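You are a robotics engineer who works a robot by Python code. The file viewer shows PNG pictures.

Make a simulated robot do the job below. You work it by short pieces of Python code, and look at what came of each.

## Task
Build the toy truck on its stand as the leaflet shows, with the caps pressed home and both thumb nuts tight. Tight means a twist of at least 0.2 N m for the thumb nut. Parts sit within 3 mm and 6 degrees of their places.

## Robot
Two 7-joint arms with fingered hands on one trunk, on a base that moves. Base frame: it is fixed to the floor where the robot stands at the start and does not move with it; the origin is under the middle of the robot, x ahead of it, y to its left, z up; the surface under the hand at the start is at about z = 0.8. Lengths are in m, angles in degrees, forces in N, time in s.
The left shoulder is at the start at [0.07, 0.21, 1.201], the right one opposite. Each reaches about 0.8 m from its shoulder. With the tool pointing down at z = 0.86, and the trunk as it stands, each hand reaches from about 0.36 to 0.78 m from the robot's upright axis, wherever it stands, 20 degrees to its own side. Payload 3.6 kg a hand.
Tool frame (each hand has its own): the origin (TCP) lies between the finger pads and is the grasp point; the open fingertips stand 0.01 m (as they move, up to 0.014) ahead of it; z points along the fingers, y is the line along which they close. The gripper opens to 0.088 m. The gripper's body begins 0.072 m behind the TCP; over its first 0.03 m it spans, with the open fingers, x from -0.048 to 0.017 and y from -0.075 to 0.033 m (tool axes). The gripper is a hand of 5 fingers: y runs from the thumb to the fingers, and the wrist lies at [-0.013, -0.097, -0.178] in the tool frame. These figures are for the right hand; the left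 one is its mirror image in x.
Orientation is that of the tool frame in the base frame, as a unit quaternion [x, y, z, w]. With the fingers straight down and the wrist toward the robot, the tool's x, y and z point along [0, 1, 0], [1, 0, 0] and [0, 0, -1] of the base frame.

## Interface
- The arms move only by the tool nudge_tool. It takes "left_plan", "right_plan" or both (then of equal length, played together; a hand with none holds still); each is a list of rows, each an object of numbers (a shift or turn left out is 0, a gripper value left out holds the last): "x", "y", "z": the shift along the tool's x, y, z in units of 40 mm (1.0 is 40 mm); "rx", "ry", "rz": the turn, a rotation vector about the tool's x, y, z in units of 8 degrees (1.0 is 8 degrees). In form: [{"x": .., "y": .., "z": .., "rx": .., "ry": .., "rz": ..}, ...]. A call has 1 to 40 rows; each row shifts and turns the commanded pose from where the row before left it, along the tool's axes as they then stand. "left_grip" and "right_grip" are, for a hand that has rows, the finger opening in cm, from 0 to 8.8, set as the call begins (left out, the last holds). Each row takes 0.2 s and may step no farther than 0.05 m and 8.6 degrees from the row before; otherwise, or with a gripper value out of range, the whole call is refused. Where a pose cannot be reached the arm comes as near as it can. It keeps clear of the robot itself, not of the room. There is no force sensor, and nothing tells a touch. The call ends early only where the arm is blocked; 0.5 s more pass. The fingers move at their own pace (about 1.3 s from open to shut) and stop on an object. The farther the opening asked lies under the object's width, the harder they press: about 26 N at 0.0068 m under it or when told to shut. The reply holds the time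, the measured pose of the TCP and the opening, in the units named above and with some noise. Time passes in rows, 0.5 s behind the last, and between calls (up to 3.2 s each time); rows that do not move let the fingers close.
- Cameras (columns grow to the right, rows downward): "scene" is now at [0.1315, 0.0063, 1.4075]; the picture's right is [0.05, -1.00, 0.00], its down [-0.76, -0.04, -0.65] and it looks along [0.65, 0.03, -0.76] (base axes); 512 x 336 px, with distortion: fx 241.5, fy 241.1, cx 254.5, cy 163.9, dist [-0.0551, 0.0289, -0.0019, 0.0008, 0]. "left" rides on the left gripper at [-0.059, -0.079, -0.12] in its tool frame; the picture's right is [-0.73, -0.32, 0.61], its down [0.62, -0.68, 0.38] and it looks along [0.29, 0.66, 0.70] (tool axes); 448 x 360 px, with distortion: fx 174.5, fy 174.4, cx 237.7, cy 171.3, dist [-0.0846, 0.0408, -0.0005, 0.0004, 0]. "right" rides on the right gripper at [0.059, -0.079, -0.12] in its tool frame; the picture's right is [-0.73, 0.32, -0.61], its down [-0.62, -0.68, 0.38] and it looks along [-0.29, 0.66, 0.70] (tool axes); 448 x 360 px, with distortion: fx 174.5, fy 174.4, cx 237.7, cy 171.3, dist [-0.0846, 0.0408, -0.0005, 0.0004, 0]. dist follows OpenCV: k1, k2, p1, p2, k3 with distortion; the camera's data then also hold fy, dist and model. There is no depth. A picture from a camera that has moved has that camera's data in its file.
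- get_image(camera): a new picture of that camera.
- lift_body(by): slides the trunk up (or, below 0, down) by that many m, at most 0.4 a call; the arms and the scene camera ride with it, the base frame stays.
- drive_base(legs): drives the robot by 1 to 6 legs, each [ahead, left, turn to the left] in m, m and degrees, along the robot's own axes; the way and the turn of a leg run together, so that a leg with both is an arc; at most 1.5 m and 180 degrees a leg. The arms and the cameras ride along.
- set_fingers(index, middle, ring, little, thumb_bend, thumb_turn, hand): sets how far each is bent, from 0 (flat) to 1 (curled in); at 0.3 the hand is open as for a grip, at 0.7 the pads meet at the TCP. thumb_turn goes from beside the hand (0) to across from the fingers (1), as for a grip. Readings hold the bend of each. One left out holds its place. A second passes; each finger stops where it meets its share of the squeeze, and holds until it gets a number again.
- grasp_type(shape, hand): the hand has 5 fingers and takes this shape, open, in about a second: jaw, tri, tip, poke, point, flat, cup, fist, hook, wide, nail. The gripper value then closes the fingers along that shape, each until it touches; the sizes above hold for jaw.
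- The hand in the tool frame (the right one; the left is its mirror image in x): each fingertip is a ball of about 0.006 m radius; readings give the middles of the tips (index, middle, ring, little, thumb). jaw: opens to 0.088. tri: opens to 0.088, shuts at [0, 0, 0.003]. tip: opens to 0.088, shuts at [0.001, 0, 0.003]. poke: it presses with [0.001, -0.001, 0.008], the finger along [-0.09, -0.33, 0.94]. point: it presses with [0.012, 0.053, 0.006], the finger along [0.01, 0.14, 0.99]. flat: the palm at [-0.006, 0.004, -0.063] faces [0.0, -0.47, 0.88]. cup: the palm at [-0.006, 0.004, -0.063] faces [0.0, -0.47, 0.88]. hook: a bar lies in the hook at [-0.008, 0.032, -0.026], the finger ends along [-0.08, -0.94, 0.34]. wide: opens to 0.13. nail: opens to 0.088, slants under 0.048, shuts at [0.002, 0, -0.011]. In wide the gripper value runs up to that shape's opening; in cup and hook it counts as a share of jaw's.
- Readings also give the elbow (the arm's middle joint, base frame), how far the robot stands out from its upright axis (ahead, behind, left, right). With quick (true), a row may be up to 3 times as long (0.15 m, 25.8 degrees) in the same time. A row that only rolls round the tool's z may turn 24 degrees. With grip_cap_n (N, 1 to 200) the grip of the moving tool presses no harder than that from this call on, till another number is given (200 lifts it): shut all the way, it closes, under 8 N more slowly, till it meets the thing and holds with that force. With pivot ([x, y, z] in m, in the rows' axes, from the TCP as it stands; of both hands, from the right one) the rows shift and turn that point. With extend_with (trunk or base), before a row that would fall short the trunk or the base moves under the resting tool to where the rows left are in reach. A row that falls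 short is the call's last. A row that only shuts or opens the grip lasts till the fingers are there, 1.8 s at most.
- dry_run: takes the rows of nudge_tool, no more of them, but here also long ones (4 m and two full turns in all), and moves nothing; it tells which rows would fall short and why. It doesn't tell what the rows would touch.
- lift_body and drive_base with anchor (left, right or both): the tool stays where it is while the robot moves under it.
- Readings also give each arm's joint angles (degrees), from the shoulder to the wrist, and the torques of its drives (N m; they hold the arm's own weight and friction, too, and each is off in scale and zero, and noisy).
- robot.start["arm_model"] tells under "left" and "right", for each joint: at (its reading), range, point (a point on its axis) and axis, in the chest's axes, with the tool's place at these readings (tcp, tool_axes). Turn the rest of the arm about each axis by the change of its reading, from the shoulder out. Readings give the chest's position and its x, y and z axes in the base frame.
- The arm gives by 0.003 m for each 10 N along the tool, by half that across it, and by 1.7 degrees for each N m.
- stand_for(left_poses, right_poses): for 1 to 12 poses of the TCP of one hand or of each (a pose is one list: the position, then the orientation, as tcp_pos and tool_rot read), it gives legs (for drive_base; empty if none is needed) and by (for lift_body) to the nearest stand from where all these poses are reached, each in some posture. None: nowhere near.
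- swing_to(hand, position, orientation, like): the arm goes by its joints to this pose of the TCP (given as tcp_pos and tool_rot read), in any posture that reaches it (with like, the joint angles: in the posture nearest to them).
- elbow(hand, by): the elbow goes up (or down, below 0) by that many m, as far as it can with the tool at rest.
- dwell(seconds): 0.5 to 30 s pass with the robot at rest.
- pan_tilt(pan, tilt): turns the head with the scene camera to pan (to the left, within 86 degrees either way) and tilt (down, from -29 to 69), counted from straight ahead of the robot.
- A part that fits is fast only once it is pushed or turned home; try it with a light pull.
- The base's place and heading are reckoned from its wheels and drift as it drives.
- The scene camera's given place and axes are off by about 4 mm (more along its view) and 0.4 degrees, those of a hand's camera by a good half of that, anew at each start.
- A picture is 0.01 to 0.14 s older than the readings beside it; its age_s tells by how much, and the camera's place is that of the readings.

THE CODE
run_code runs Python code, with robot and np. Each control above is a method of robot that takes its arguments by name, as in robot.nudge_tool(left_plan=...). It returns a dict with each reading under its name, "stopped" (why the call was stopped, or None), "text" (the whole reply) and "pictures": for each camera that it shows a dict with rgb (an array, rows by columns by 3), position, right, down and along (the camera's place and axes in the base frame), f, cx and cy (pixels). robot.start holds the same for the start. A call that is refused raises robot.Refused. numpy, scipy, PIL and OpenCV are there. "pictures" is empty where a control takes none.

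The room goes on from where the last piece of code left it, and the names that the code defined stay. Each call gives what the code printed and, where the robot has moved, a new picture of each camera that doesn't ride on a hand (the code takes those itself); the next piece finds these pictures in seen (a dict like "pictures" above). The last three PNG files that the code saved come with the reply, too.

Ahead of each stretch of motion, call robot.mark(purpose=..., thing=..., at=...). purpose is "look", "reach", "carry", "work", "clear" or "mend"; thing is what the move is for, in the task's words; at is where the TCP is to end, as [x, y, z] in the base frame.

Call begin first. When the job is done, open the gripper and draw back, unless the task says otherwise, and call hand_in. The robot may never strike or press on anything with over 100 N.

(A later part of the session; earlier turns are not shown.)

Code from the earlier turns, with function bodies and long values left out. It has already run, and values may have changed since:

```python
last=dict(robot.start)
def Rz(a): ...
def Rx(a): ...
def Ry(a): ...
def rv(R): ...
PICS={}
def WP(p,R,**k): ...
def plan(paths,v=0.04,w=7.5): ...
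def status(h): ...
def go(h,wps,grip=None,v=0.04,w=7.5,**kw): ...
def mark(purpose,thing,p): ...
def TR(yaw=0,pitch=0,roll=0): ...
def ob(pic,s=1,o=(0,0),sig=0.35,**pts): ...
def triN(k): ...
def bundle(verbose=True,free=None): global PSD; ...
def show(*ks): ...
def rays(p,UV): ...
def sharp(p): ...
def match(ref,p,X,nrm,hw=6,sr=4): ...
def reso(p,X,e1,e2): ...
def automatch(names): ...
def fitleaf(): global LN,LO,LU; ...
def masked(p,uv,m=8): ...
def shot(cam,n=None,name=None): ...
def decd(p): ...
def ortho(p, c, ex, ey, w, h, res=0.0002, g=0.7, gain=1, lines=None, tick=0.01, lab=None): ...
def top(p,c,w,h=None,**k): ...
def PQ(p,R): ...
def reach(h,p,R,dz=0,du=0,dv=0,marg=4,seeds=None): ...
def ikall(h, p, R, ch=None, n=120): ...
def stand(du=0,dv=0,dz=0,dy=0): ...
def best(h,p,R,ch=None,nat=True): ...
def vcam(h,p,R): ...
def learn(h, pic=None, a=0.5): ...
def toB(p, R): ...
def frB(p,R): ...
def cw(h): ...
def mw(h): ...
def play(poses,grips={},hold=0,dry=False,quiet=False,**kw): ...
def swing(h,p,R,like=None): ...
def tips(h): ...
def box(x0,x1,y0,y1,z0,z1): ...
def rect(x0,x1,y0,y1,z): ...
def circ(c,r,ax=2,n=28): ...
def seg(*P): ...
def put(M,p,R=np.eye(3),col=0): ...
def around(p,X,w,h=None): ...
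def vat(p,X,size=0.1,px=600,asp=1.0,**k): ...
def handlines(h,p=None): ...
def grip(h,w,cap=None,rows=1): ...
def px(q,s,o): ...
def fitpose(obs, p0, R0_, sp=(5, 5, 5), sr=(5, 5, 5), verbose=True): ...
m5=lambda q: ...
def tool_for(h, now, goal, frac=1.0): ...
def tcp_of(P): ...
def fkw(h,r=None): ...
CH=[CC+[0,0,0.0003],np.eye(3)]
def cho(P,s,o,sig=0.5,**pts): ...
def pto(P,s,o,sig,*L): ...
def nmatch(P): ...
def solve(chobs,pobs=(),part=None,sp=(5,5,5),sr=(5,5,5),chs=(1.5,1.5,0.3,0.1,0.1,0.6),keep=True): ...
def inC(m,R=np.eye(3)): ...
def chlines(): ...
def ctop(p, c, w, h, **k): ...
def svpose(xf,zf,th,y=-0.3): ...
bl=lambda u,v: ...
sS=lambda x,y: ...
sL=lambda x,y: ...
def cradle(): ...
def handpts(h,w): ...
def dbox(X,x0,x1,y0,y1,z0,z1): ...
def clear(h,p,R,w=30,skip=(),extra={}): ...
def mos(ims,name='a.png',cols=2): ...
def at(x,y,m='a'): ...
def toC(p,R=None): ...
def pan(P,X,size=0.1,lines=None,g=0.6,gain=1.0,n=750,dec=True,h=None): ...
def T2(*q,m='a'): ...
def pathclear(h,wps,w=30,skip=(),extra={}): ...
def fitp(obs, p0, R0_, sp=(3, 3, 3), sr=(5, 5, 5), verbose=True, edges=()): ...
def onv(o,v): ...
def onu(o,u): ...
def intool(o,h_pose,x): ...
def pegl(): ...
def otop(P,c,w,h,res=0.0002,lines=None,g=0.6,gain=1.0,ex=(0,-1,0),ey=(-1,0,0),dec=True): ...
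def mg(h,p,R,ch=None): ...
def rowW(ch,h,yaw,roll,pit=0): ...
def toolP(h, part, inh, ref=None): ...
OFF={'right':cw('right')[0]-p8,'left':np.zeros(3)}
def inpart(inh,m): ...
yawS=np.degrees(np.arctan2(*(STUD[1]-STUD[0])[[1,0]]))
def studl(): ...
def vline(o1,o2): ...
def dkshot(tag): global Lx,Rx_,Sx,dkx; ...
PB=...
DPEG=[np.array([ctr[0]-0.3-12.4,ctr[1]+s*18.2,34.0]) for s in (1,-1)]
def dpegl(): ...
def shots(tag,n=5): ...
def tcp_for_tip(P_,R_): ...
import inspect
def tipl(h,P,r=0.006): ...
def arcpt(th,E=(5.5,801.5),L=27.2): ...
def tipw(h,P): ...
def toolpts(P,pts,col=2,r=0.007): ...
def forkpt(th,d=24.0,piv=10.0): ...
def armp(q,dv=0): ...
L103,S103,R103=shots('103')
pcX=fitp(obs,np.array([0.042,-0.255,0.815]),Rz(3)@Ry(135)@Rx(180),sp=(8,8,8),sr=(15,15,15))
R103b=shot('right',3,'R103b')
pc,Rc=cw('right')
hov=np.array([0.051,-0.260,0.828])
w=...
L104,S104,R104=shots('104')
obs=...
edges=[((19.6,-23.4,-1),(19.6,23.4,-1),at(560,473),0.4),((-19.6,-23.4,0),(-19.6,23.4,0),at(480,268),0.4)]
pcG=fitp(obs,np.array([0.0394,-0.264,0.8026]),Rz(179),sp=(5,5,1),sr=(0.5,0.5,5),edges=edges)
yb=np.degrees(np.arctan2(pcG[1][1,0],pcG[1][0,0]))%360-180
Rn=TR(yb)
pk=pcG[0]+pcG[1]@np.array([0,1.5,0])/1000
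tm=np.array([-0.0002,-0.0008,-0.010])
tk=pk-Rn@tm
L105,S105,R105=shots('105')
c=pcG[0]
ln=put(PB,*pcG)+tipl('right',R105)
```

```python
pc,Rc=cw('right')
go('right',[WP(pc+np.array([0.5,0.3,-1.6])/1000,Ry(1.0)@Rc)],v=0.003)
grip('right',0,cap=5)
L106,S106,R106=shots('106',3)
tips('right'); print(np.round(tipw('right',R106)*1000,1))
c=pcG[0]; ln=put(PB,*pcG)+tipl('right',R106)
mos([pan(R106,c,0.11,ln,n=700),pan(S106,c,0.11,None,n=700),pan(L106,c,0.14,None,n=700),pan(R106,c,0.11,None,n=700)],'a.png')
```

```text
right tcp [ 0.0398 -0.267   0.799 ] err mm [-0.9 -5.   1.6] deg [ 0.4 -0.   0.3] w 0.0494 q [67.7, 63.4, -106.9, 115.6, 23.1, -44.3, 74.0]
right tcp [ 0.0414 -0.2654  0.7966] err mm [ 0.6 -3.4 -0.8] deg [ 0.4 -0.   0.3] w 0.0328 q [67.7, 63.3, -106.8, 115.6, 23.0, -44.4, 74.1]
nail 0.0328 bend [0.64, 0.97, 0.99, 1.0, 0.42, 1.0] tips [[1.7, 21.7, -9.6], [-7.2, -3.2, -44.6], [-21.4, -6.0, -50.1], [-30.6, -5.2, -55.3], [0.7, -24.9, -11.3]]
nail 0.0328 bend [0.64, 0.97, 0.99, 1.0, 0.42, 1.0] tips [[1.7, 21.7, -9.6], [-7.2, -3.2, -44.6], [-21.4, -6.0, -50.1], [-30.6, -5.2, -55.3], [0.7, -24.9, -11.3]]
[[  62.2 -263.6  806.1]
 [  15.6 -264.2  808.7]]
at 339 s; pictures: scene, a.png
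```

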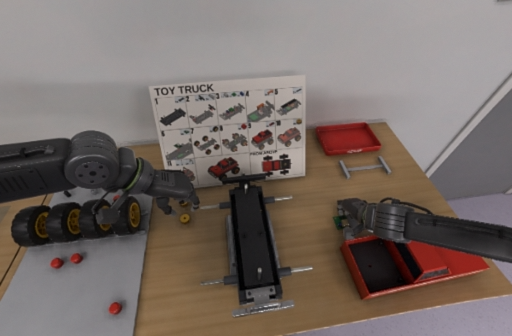

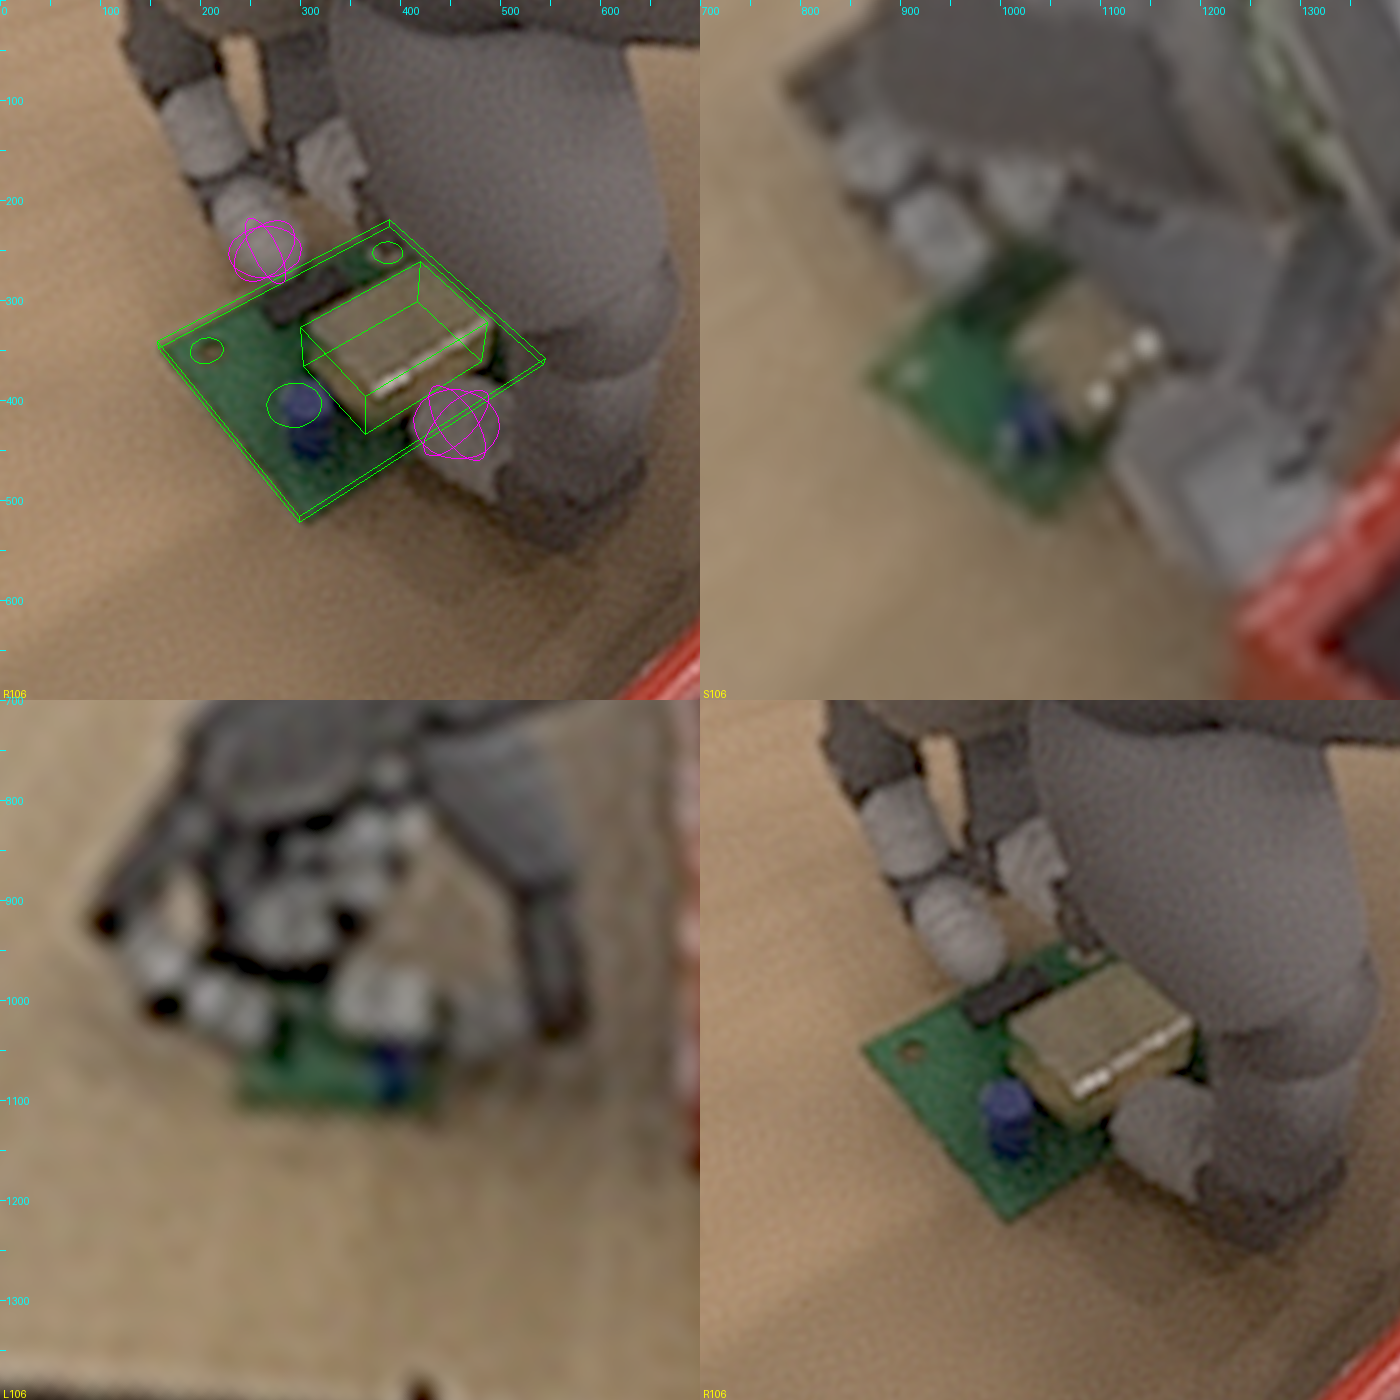

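```python
pc,Rc=cw('right')
mark('carry','circuit board',inC((2.65,-1.25,24))[0]+[0,0,-0.003])
go('right',[WP(pc+[0,0,0.012],Rc)],v=0.006)
L107,S107,R107=shots('107',3)
tips('right'); print(np.round(tipw('right',R107)*1000,1))
c=pcG[0]+[0,0,0.012]; ln=put(PB,c,pcG[1])+tipl('right',R107)
mos([pan(R107,c,0.11,ln,n=700),pan(S107,c,0.11,None,n=700),pan(L107,c,0.14,None,n=700),pan(R107,c,0.11,None,n=700)],'a.png')
```

```text
right tcp [ 0.0398 -0.265   0.8086] err mm [-0.9 -3.1 -0.8] deg [0.3 0.2 0.3] w 0.0328 q [69.0, 64.4, -106.4, 117.4, 24.9, -45.5, 72.7]
nail 0.0328 bend [0.64, 0.99, 1.0, 1.0, 0.42, 1.0] tips [[1.7, 21.7, -9.6], [-6.6, -1.7, -48.3], [-21.3, -5.0, -53.1], [-31.1, -5.3, -57.2], [0.7, -24.9, -11.3]]
[[  61.5 -263.9  818.3]
 [  15.  -264.5  820.9]]
at 340 s; pictures: scene, a.png
```

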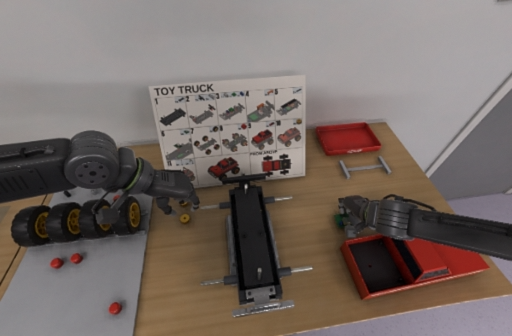

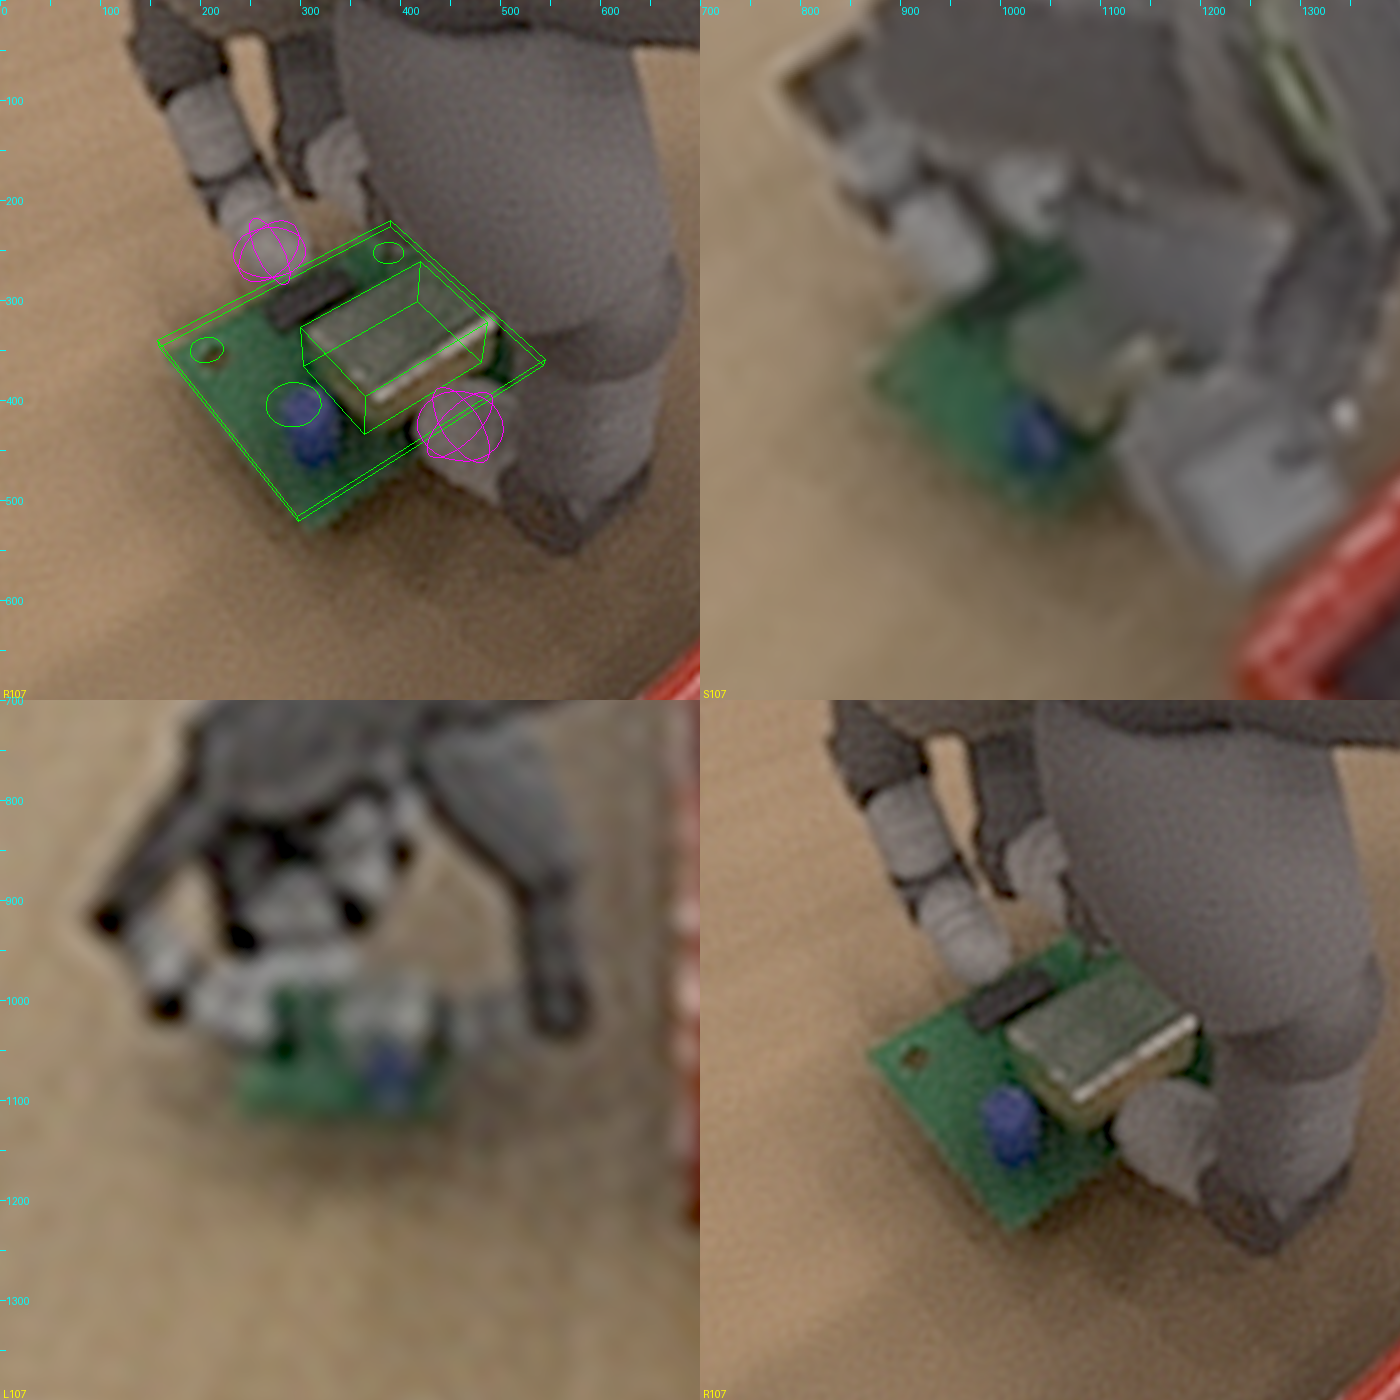

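```python
pc,Rc=cw('right')
RC0=Rc.copy()
mid=np.array([0.025,-0.17,0.875])
w=[WP(pc+[0,0.005,0.02],Rz(15)@RC0,v=0.008),WP(mid,Rz(100)@RC0,v=0.014)]
print(pathclear('right',w,36))
print([mg('right',p,R) for p,R in plan({'right':w+[WP([0.011,-0.06,0.925],Rz(160)@RC0),WP([0.011,-0.003,0.915],Rz(180.5)@RC0)]})['right']])
go('right',w)
L108,S108,R108=shots('108',3)
tips('right')
pv7,Rv7=tcp_of(R107); inh=(Rv7.T@(pcG[0]+[0,0,0.012]-pv7),Rv7.T@pcG[1])
def held(P,inh):
    p,R=tcp_of(P); return p+R@inh[0],R@inh[1]
ph=held(R108,inh)
c=ph[0]; ln=put(PB,*ph)
mos([pan(R108,c,0.09,ln,n=700),pan(S108,c,0.11,None,n=700),pan(L108,c,0.14,None,n=700),pan(R107,held(R107,inh)[0],0.09,put(PB,*held(R107,inh)),n=700)],'a.png')
```

```text
[(2, 'table', 9), (10, 'table', 9), (16, 'table', 9), (21, 'table', 9), (26, 'table', 9), (29, 'body', 10), (31, 'body', 10), (34, 'body', 10), (38, 'body', 10), (41, 'body', 9), (44, 'body', 9), (48, 'body', 9), (53, 'body', 9), (52, 'axR', 16), (52, 'axR', 16)]
[27, 27, 27, 28, 28, 29, 31, 32, 33, 35, 36, 37, 34, 32, 29, 27, 24, 23, 20, 19, 17, 15, 13, 11, 10, 9]
right tcp [ 0.0252 -0.1739  0.8753] err mm [ 0.2 -3.9  0.3] deg [ 0.2 -0.   0.3] w 0.0325 q [85.4, 50.8, -109.9, 102.9, 119.7, -52.9, -76.6]
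nail 0.0325 bend [0.65, 0.99, 1.0, 1.0, 0.42, 1.0] tips [[1.7, 21.7, -9.6], [-6.6, -1.7, -48.3], [-21.3, -5.0, -53.1], [-31.1, -5.3, -57.2], [0.7, -24.9, -11.3]]
at 344 s; pictures: scene, a.png
```

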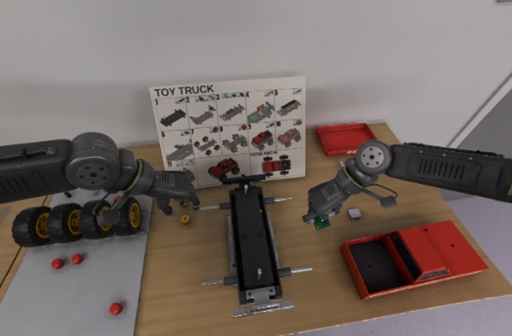

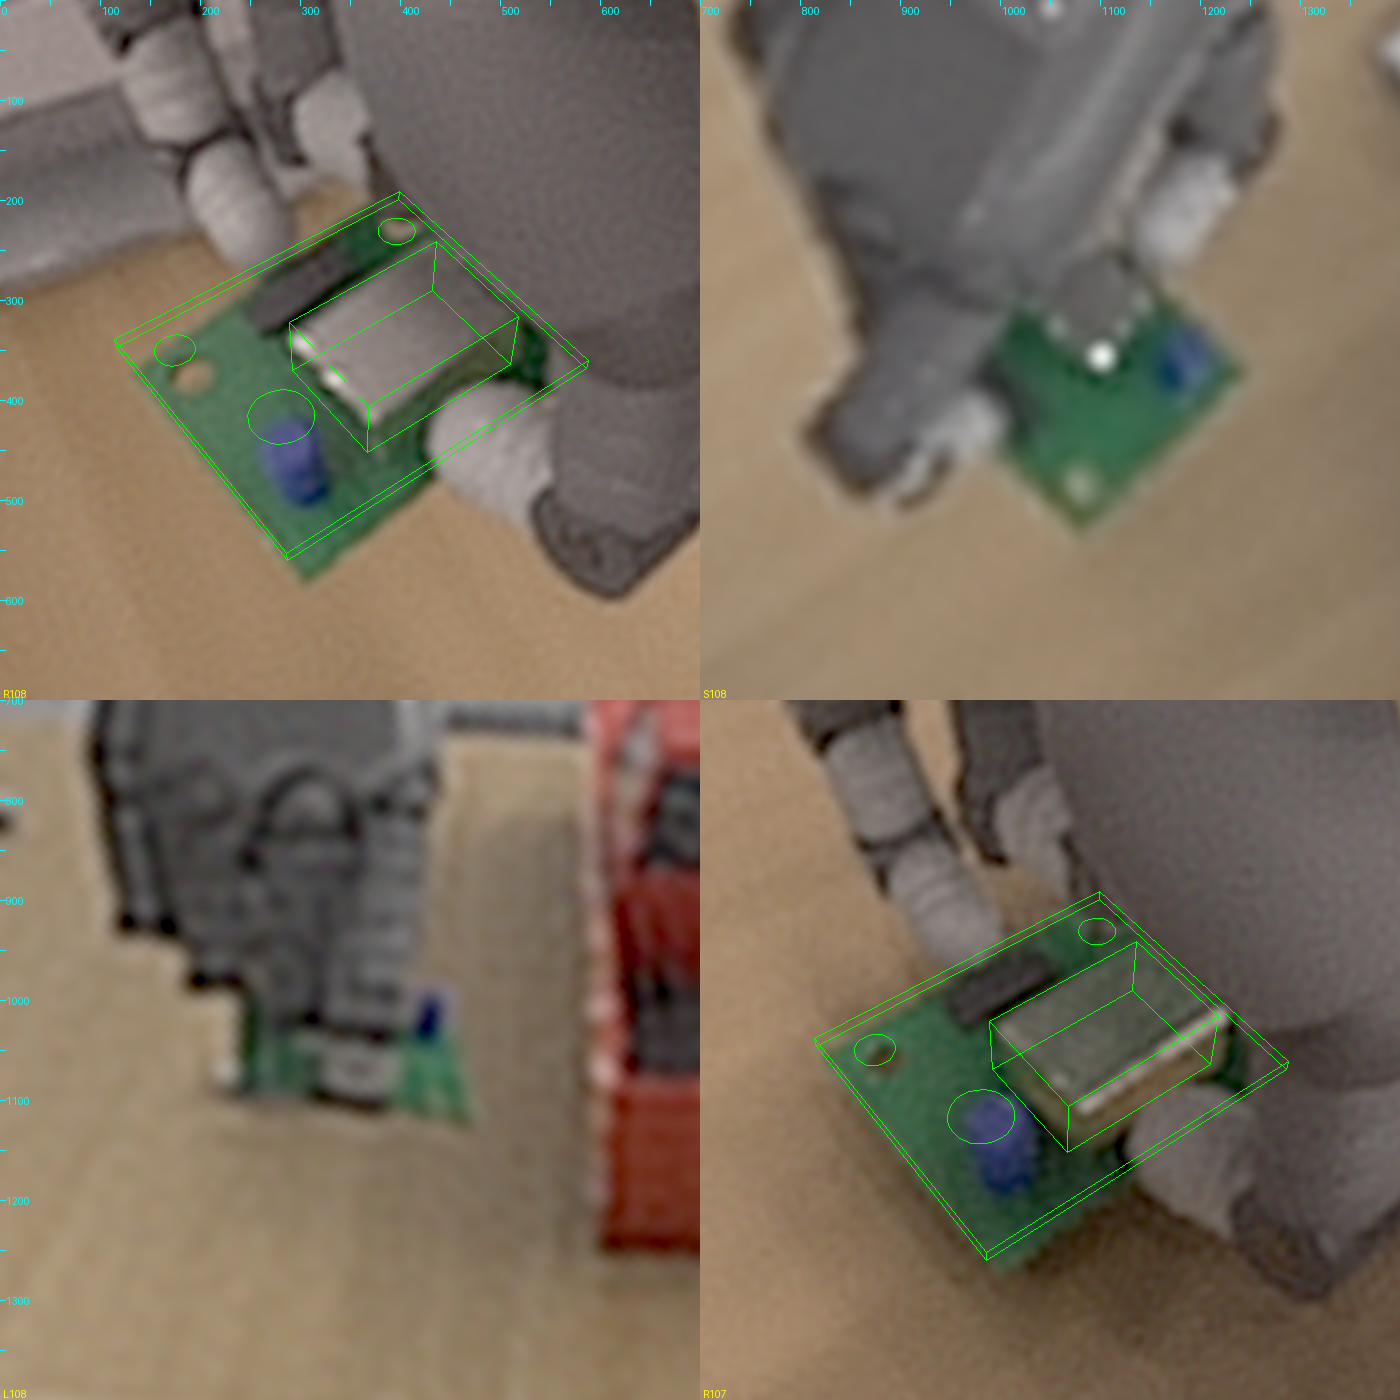

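```python
obs=[((-13.4,-18.1,0),at(191,375),0.4),((-13.4,18.1,0),at(396,226),0.5),((-19.6,-23.4,0),at(134,366),0.5),((19.6,-23.4,-1),at(305,583),0.5),
((-1.7,-7.8,9.3),at(289,337),0.6),((14.1,-7.8,9.3),at(372,423),0.6),((14.1,15,9.3),at(517,312),0.6),
((-13.4,-18.1,0),at(1081,486),0.5),((-19.6,-23.4,0),at(1083,535),0.7),((19.6,-23.4,0),at(1248,372),0.7),((-19.6,-23.4,-0.5),at(478,1130),0.8)]
pc8=fitp(obs,ph[0],ph[1],sp=(2,2,2),sr=(15,15,5))
pv,Rvs=tcp_of(R108); inh=(Rvs.T@(pc8[0]-pv),Rvs.T@pc8[1]); print(np.round(inh[0]*1000,1),np.round(inh[1],3)); print('world',np.round(pc8[1],3))
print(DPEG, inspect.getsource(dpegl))
for roll in (0,-4,-8):
  for yaw in (0,-10):
    Rp=CH[1]@Rz(yaw)@Rx(roll); Rt=Rp@inh[1].T
    print(roll,yaw,[best('right',inC((2.65,-1.25,z))[0]-Rt@inh[0],Rt)[:2] for z in (24,42)], np.round(Rt[:,2],2))
mos([pan(R108,pc8[0],0.09,put(PB,*pc8),n=700),pan(S108,pc8[0],0.11,put(PB,*pc8),n=700)],'b.png')
```

```text
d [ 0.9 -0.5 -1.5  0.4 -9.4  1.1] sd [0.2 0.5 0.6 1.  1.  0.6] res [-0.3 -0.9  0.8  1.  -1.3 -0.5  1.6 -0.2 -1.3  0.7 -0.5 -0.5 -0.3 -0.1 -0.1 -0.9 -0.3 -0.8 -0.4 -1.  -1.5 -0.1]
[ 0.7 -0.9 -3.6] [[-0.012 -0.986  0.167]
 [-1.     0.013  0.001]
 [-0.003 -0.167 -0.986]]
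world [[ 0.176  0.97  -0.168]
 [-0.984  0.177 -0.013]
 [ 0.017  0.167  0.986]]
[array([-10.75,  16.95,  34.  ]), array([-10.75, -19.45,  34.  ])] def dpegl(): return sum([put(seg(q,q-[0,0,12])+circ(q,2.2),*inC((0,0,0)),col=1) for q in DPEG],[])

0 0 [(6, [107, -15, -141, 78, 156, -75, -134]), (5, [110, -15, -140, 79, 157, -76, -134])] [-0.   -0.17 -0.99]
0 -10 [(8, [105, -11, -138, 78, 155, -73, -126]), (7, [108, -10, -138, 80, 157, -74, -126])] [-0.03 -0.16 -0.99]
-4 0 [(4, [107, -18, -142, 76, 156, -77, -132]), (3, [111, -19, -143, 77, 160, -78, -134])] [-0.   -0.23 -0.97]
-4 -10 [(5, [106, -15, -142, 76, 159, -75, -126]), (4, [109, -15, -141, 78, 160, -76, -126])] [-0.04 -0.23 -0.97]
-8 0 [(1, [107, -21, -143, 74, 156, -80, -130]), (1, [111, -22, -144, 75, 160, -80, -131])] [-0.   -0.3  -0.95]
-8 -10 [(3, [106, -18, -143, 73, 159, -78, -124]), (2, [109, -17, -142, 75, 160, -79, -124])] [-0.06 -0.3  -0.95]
at 344 s; pictures: b.png
```

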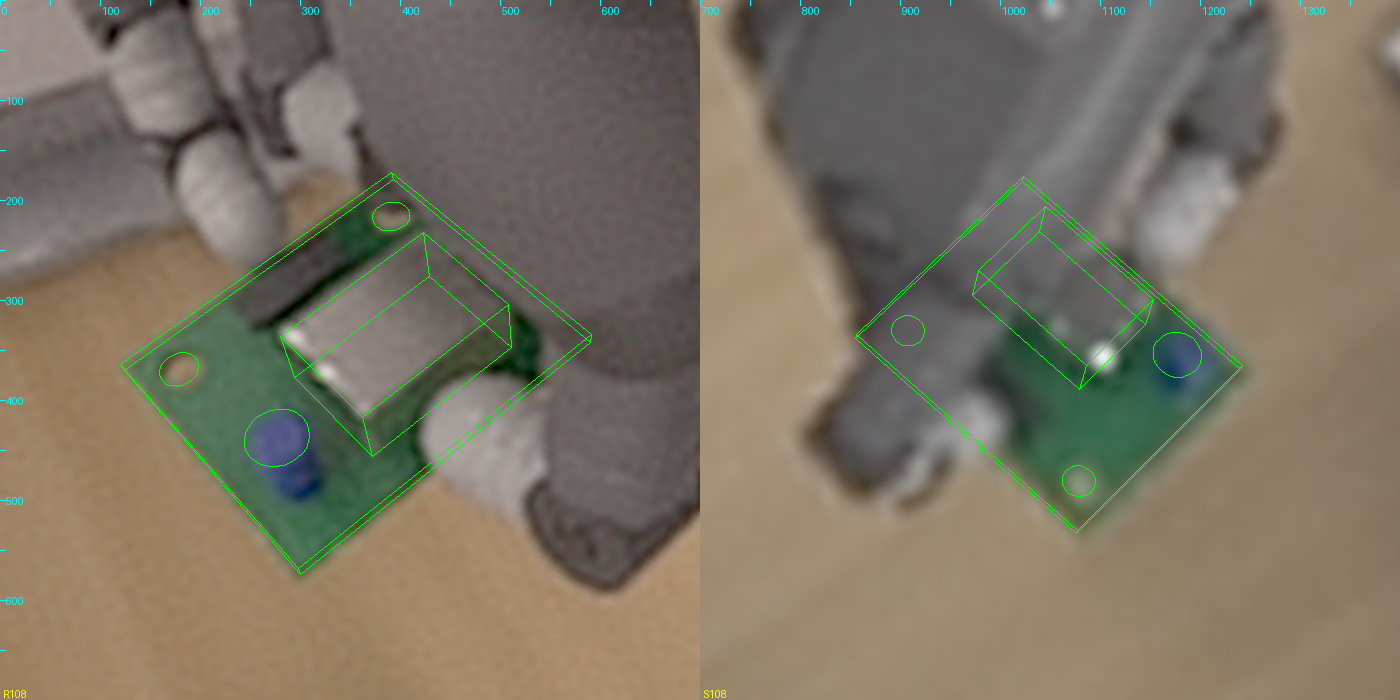

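```python
OFF['right']=cw('right')[0]-tcp_of(R108)[0]; print(OFF['right'])
def pcgoal(z,roll=0,dx=0,dy=0,yaw=0): return inC((2.65+dx,-1.25+dy,z),Rz(yaw)@Rx(roll))
g1=toolP('right',pcgoal(39.5,-3),inh)
gm=toolP('right',pcgoal(43,-5,dx=6,dy=-80,yaw=-36),inh)
w=[WP(*gm,v=0.02),WP(g1[0]+[0,-0.015,0.003],Rz(-6)@g1[1],v=0.016),WP(*g1,v=0.008)]
print([mg('right',p,R) for p,R in plan({'right':w})['right']]); print(pathclear('right',w,36))
go('right',w)
L109,S109,R109=shots('109',3)
ph=held(R109,inh); print(toC(ph[0]))
c=inC((-6,-1.25,34))[0]; ln=put(PB,*ph)+dpegl()
mos([pan(R109,c,0.08,ln,n=700),pan(S109,c,0.09,ln,n=700),pan(L109,c,0.08,ln,n=700),pan(R109,c,0.08,None,n=700,g=0.45)],'a.png')
```

```text
[0.0005 0.0028 0.0002]
[29, 26, 22, 19, 17, 13, 10, 8, 7, 6, 5, 5, 4, 4]
[(52, 'axR', 16), (55, 'axR', 16), (46, 'stand', 3), (38, 'stand', 1), (31, 'stand', 1), (28, 'stand', 1), (24, 'deck', 3), (13, 'deck', 1), (6, 'deck', 1), (6, 'deck', 1), (6, 'deck', 1), (5, 'deck', 1), (4, 'deck', 1), (3, 'deck', 1)]
right tcp [ 0.0099 -0.0046  0.9044] err mm [-0.8 -2.3 -0.9] deg [-0.   0.2 -0.1] w 0.0326 q [104.3, -10.5, -133.2, 79.0, 146.1, -80.6, -125.4]
[ 2.1379 -0.9005 38.8902]
at 347 s; pictures: scene, a.png
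```

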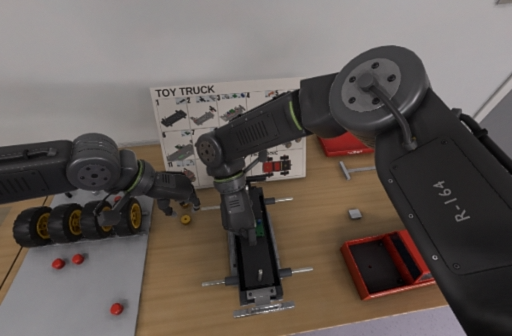

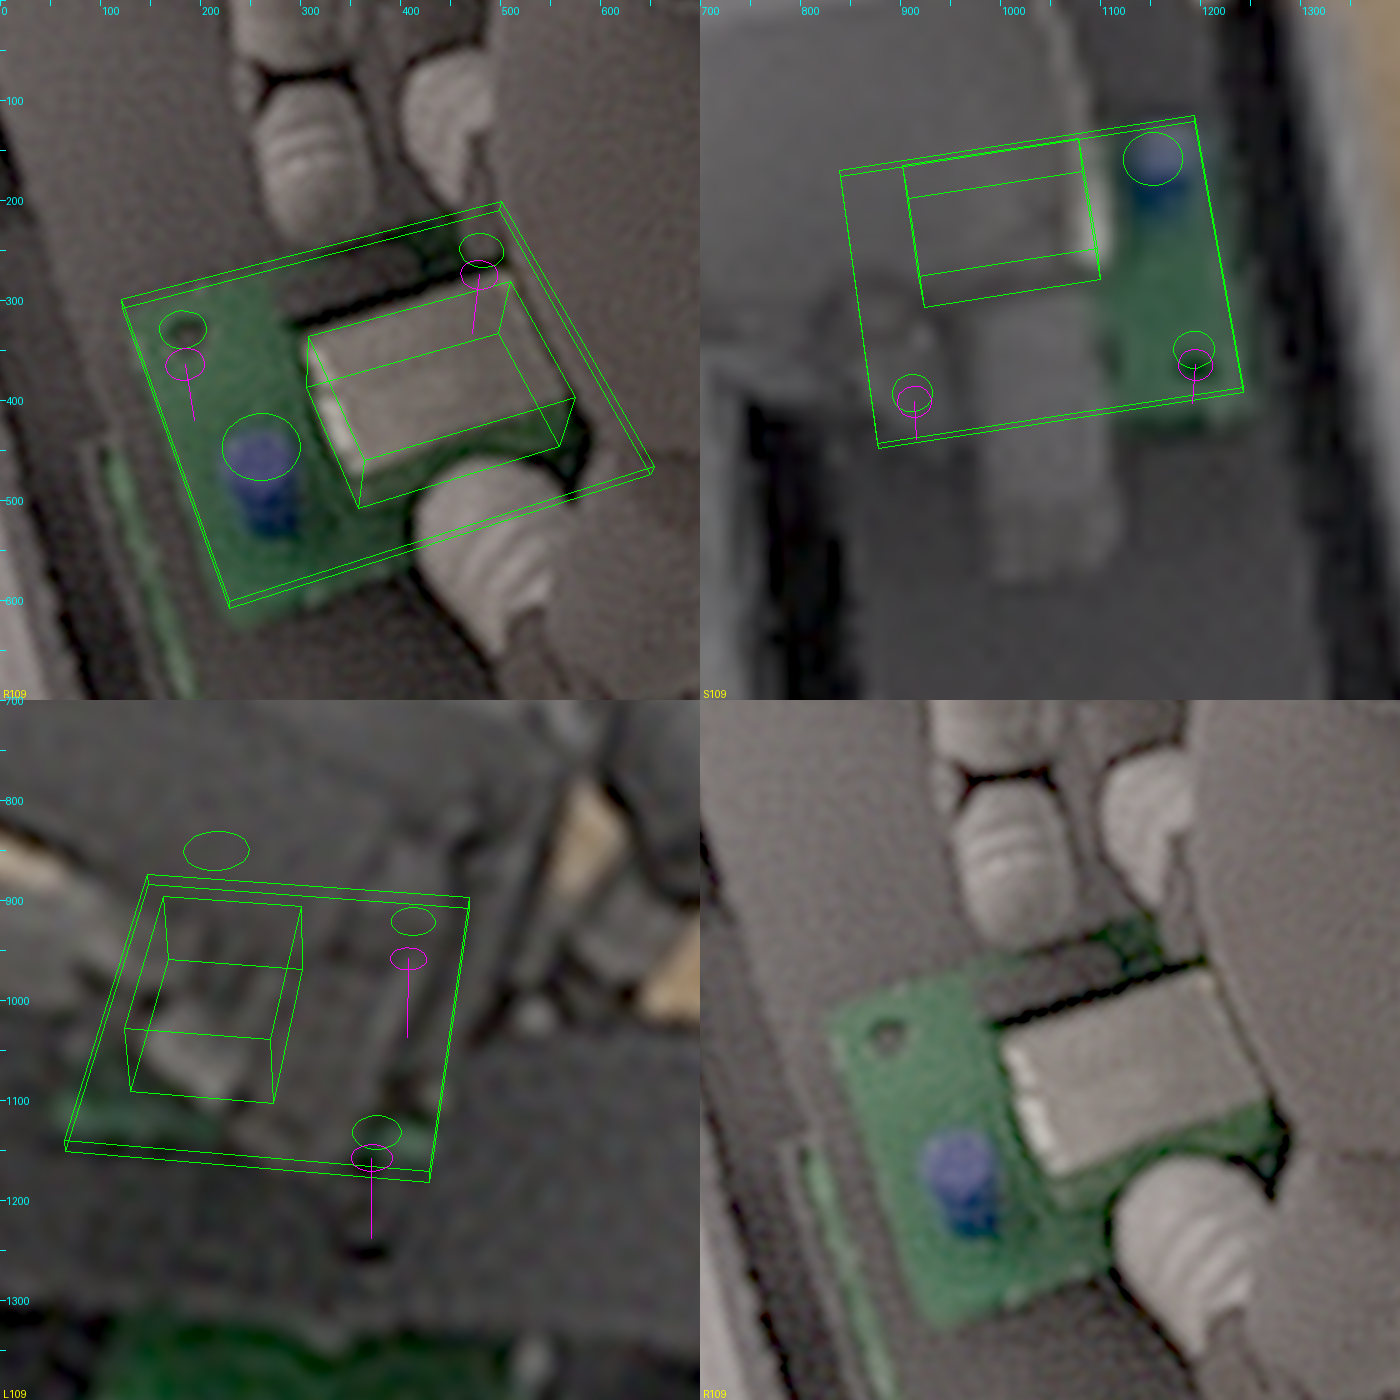

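```python
obs=[((-13.4,-18.1,-0.3),at(887,1037),0.4),((-19.6,-23.4,0),at(822,1013),0.6),((19.6,-23.4,-1),at(937,1335),0.6),
((-1.7,-7.8,9.3),at(1002,1043),0.6),((14.1,-7.8,9.3),at(1056,1175),0.6),((-1.7,15,9.3),at(1212,975),0.6),((14.1,15,9.3),at(1275,1098),0.7),
((-19.6,-23.4,0),at(1262,410),0.8),((-19.6,23.4,-0.8),at(437,1160),0.6),((19.6,23.4,-0.8),at(52,1125),0.6)]
edges=[((-19.6,-23.4,-0.8),(-19.6,23.4,-0.8),at(1140,433),0.6),((-19.6,-23.4,0),(-19.6,23.4,0),at(1120,920),0.6),((19.6,-23.4,-1),(19.6,23.4,-1),at(1070,1288),0.5)]
pc9=fitp(obs,ph[0],ph[1],sp=(1.5,1.5,1.5),sr=(8,3,3),edges=edges)
q,Rq=toC(*pc9); print(q,np.round(rv(Rq),1))
print('holes',[np.round(toC(pc9[0]+pc9[1]@np.array([-13.4,s*18.1,-1.6])/1000),1) for s in (1,-1)])
ln=put(PB,*pc9)+dpegl()
cp=[inC(q-[0,0,5])[0] for q in DPEG]
mos([pan(R109,c,0.08,ln,n=700),pan(L109,cp[0],0.04,dpegl(),n=700,g=0.4,gain=1.5),pan(R109,cp[1],0.04,ln,n=700,g=0.45),pan(S109,cp[1],0.05,ln,n=700,g=0.45)],'b.png')
L93,R93=PICS['L93'],PICS['R93']
mos([pan(L93,cp[0],0.04,dpegl(),n=700,g=0.4,gain=1.5),pan(L93,cp[1],0.04,dpegl(),n=700,g=0.4,gain=1.5),pan(R93,cp[0],0.04,dpegl(),n=700,g=0.4,gain=1.5),pan(R93,cp[1],0.04,dpegl(),n=700,g=0.4,gain=1.5)],'c.png')
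```

```text
d [ 0.5  0.2 -0.   6.6  1.9  0.1] sd [0.3 0.2 0.4 1.1 0.9 0.5] res [-1.3  1.3  0.4  0.7  1.7 -1.7 -0.8  1.2  0.1  0.8 -1.3 -0.1 -0.5 -0.1 -1.5 -1.5 -1.7  0.5  1.3  0.2 -2.7  0.9  3.2]
[ 2.6766 -0.733  38.8902] [3.5 1.9 0.2]
holes [array([-10.8,  17.4,  38.8]), array([-10.7, -18.8,  36.6])]
at 347 s; pictures: b.png, c.png
```

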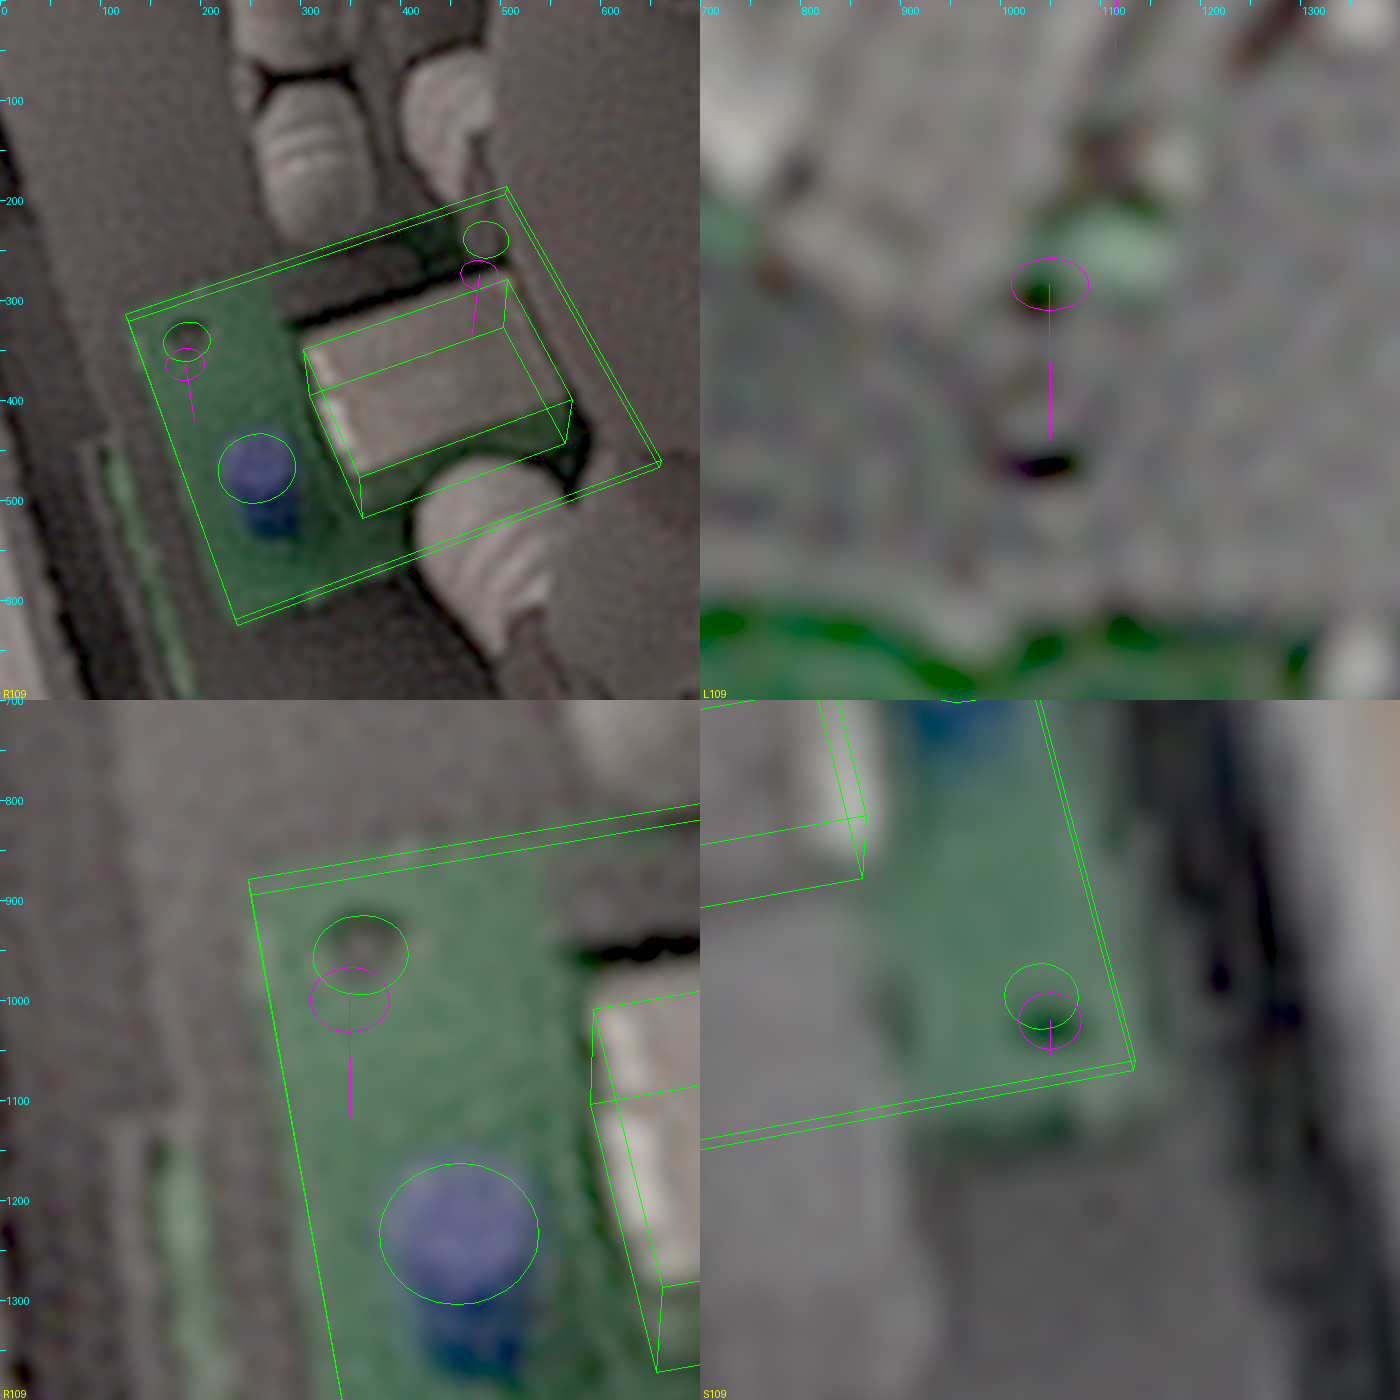

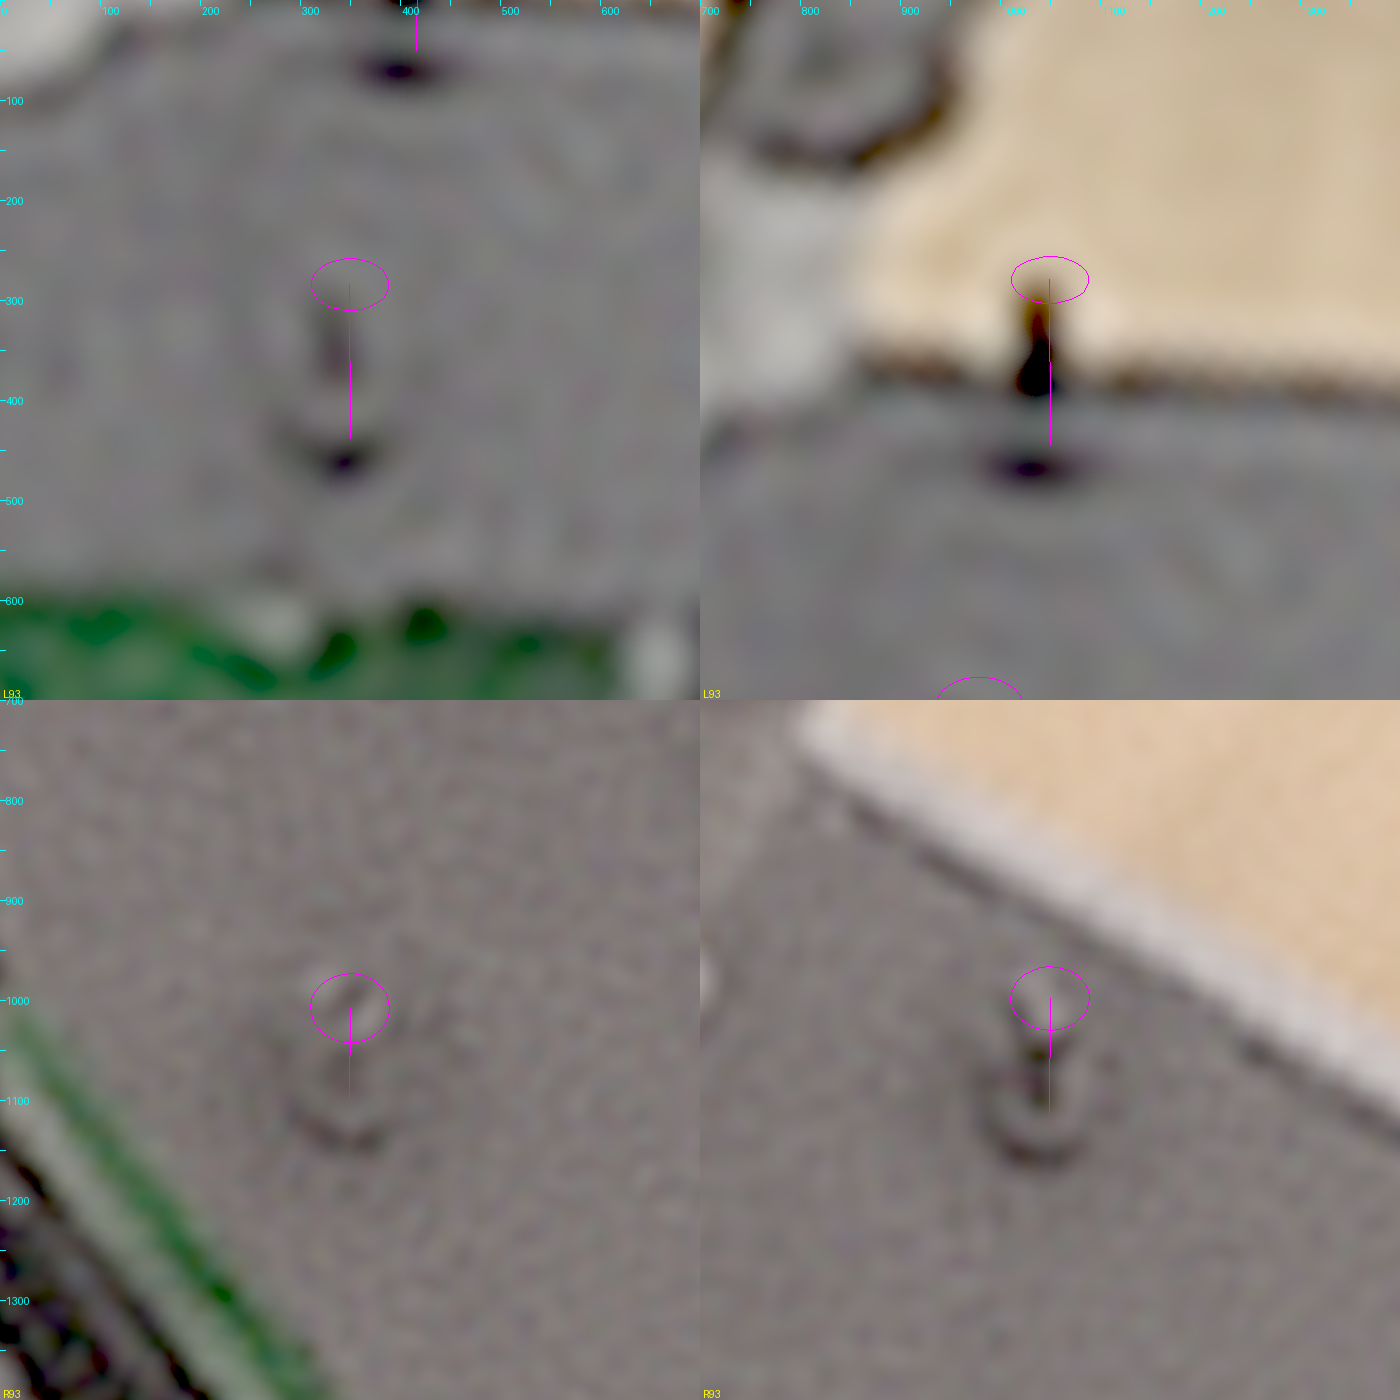

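```python
pc,Rc=cw('right')
pv,Rvs=tcp_of(R109); inh=(Rvs.T@(pc9[0]-pv),Rvs.T@pc9[1])
go('right',[WP(pc+np.array([1.2,-0.5,-1.5])/1000,Rc),WP(pc+np.array([1.2,-0.5,-9])/1000,Rc)],v=0.003)
L110,S110,R110=shots('110',3)
ph=held(R110,inh); print(toC(ph[0]))
c=inC((-6,-1.25,30))[0]; ln=put(PB,*ph)+dpegl()
mos([pan(R110,c,0.08,ln,n=700),pan(S110,c,0.09,None,n=700),pan(L110,c,0.08,ln,n=700),pan(R110,c,0.08,None,n=700,g=0.45)],'a.png')
```

```text
Traceback (most recent call last):
  File "code28", line 26, in play
    for h in poses: status(h)
                    ~~~~~~^^^
  File "code11", line 50, in status
    p,R=mw(h); c,C_=cw(h)
        ~~^^^
  File "code28", line 8, in mw
    def mw(h): return frB(*b2w(*meas(h)))
                                ~~~~^^^
  File "code5", line 17, in meas
    return np.array(r[h+'_tcp_pos'],float),Rq(r[h+'_tool_rot'])
                                           ~~^^^^^^^^^^^^^^^^^^
TypeError: 'numpy.ndarray' object is not callable
at 349 s; pictures: scene
```

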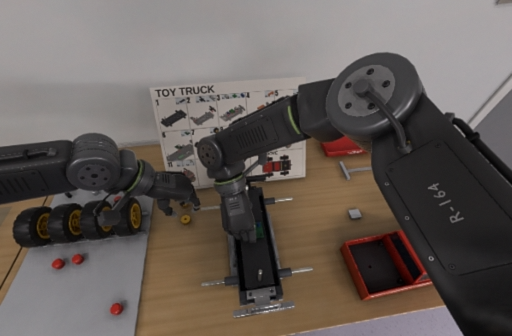

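```python
from scipy.spatial.transform import Rotation as _Rot
def Rq(q): return _Rot.from_quat(np.array(q,float)).as_matrix()
status('right')
L110,S110,R110=shots('110',3)
ph=held(R110,inh); print(toC(ph[0]))
c=inC((-6,-1.25,30))[0]; ln=put(PB,*ph)+dpegl()
mos([pan(R110,c,0.08,ln,n=700),pan(S110,c,0.09,None,n=700),pan(L110,c,0.08,ln,n=700),pan(R110,c,0.08,None,n=700,g=0.45)],'a.png')
```

```text
right tcp [ 0.0118 -0.0052  0.8967] err mm [-0.1 -2.3  0.4] deg [-0.   0.2 -0.1] w 0.0183 q [102.9, -10.8, -133.6, 78.0, 145.4, -80.4, -125.5]
[ 4.3799 -0.3513 31.1562]
at 349 s; pictures: a.png
```

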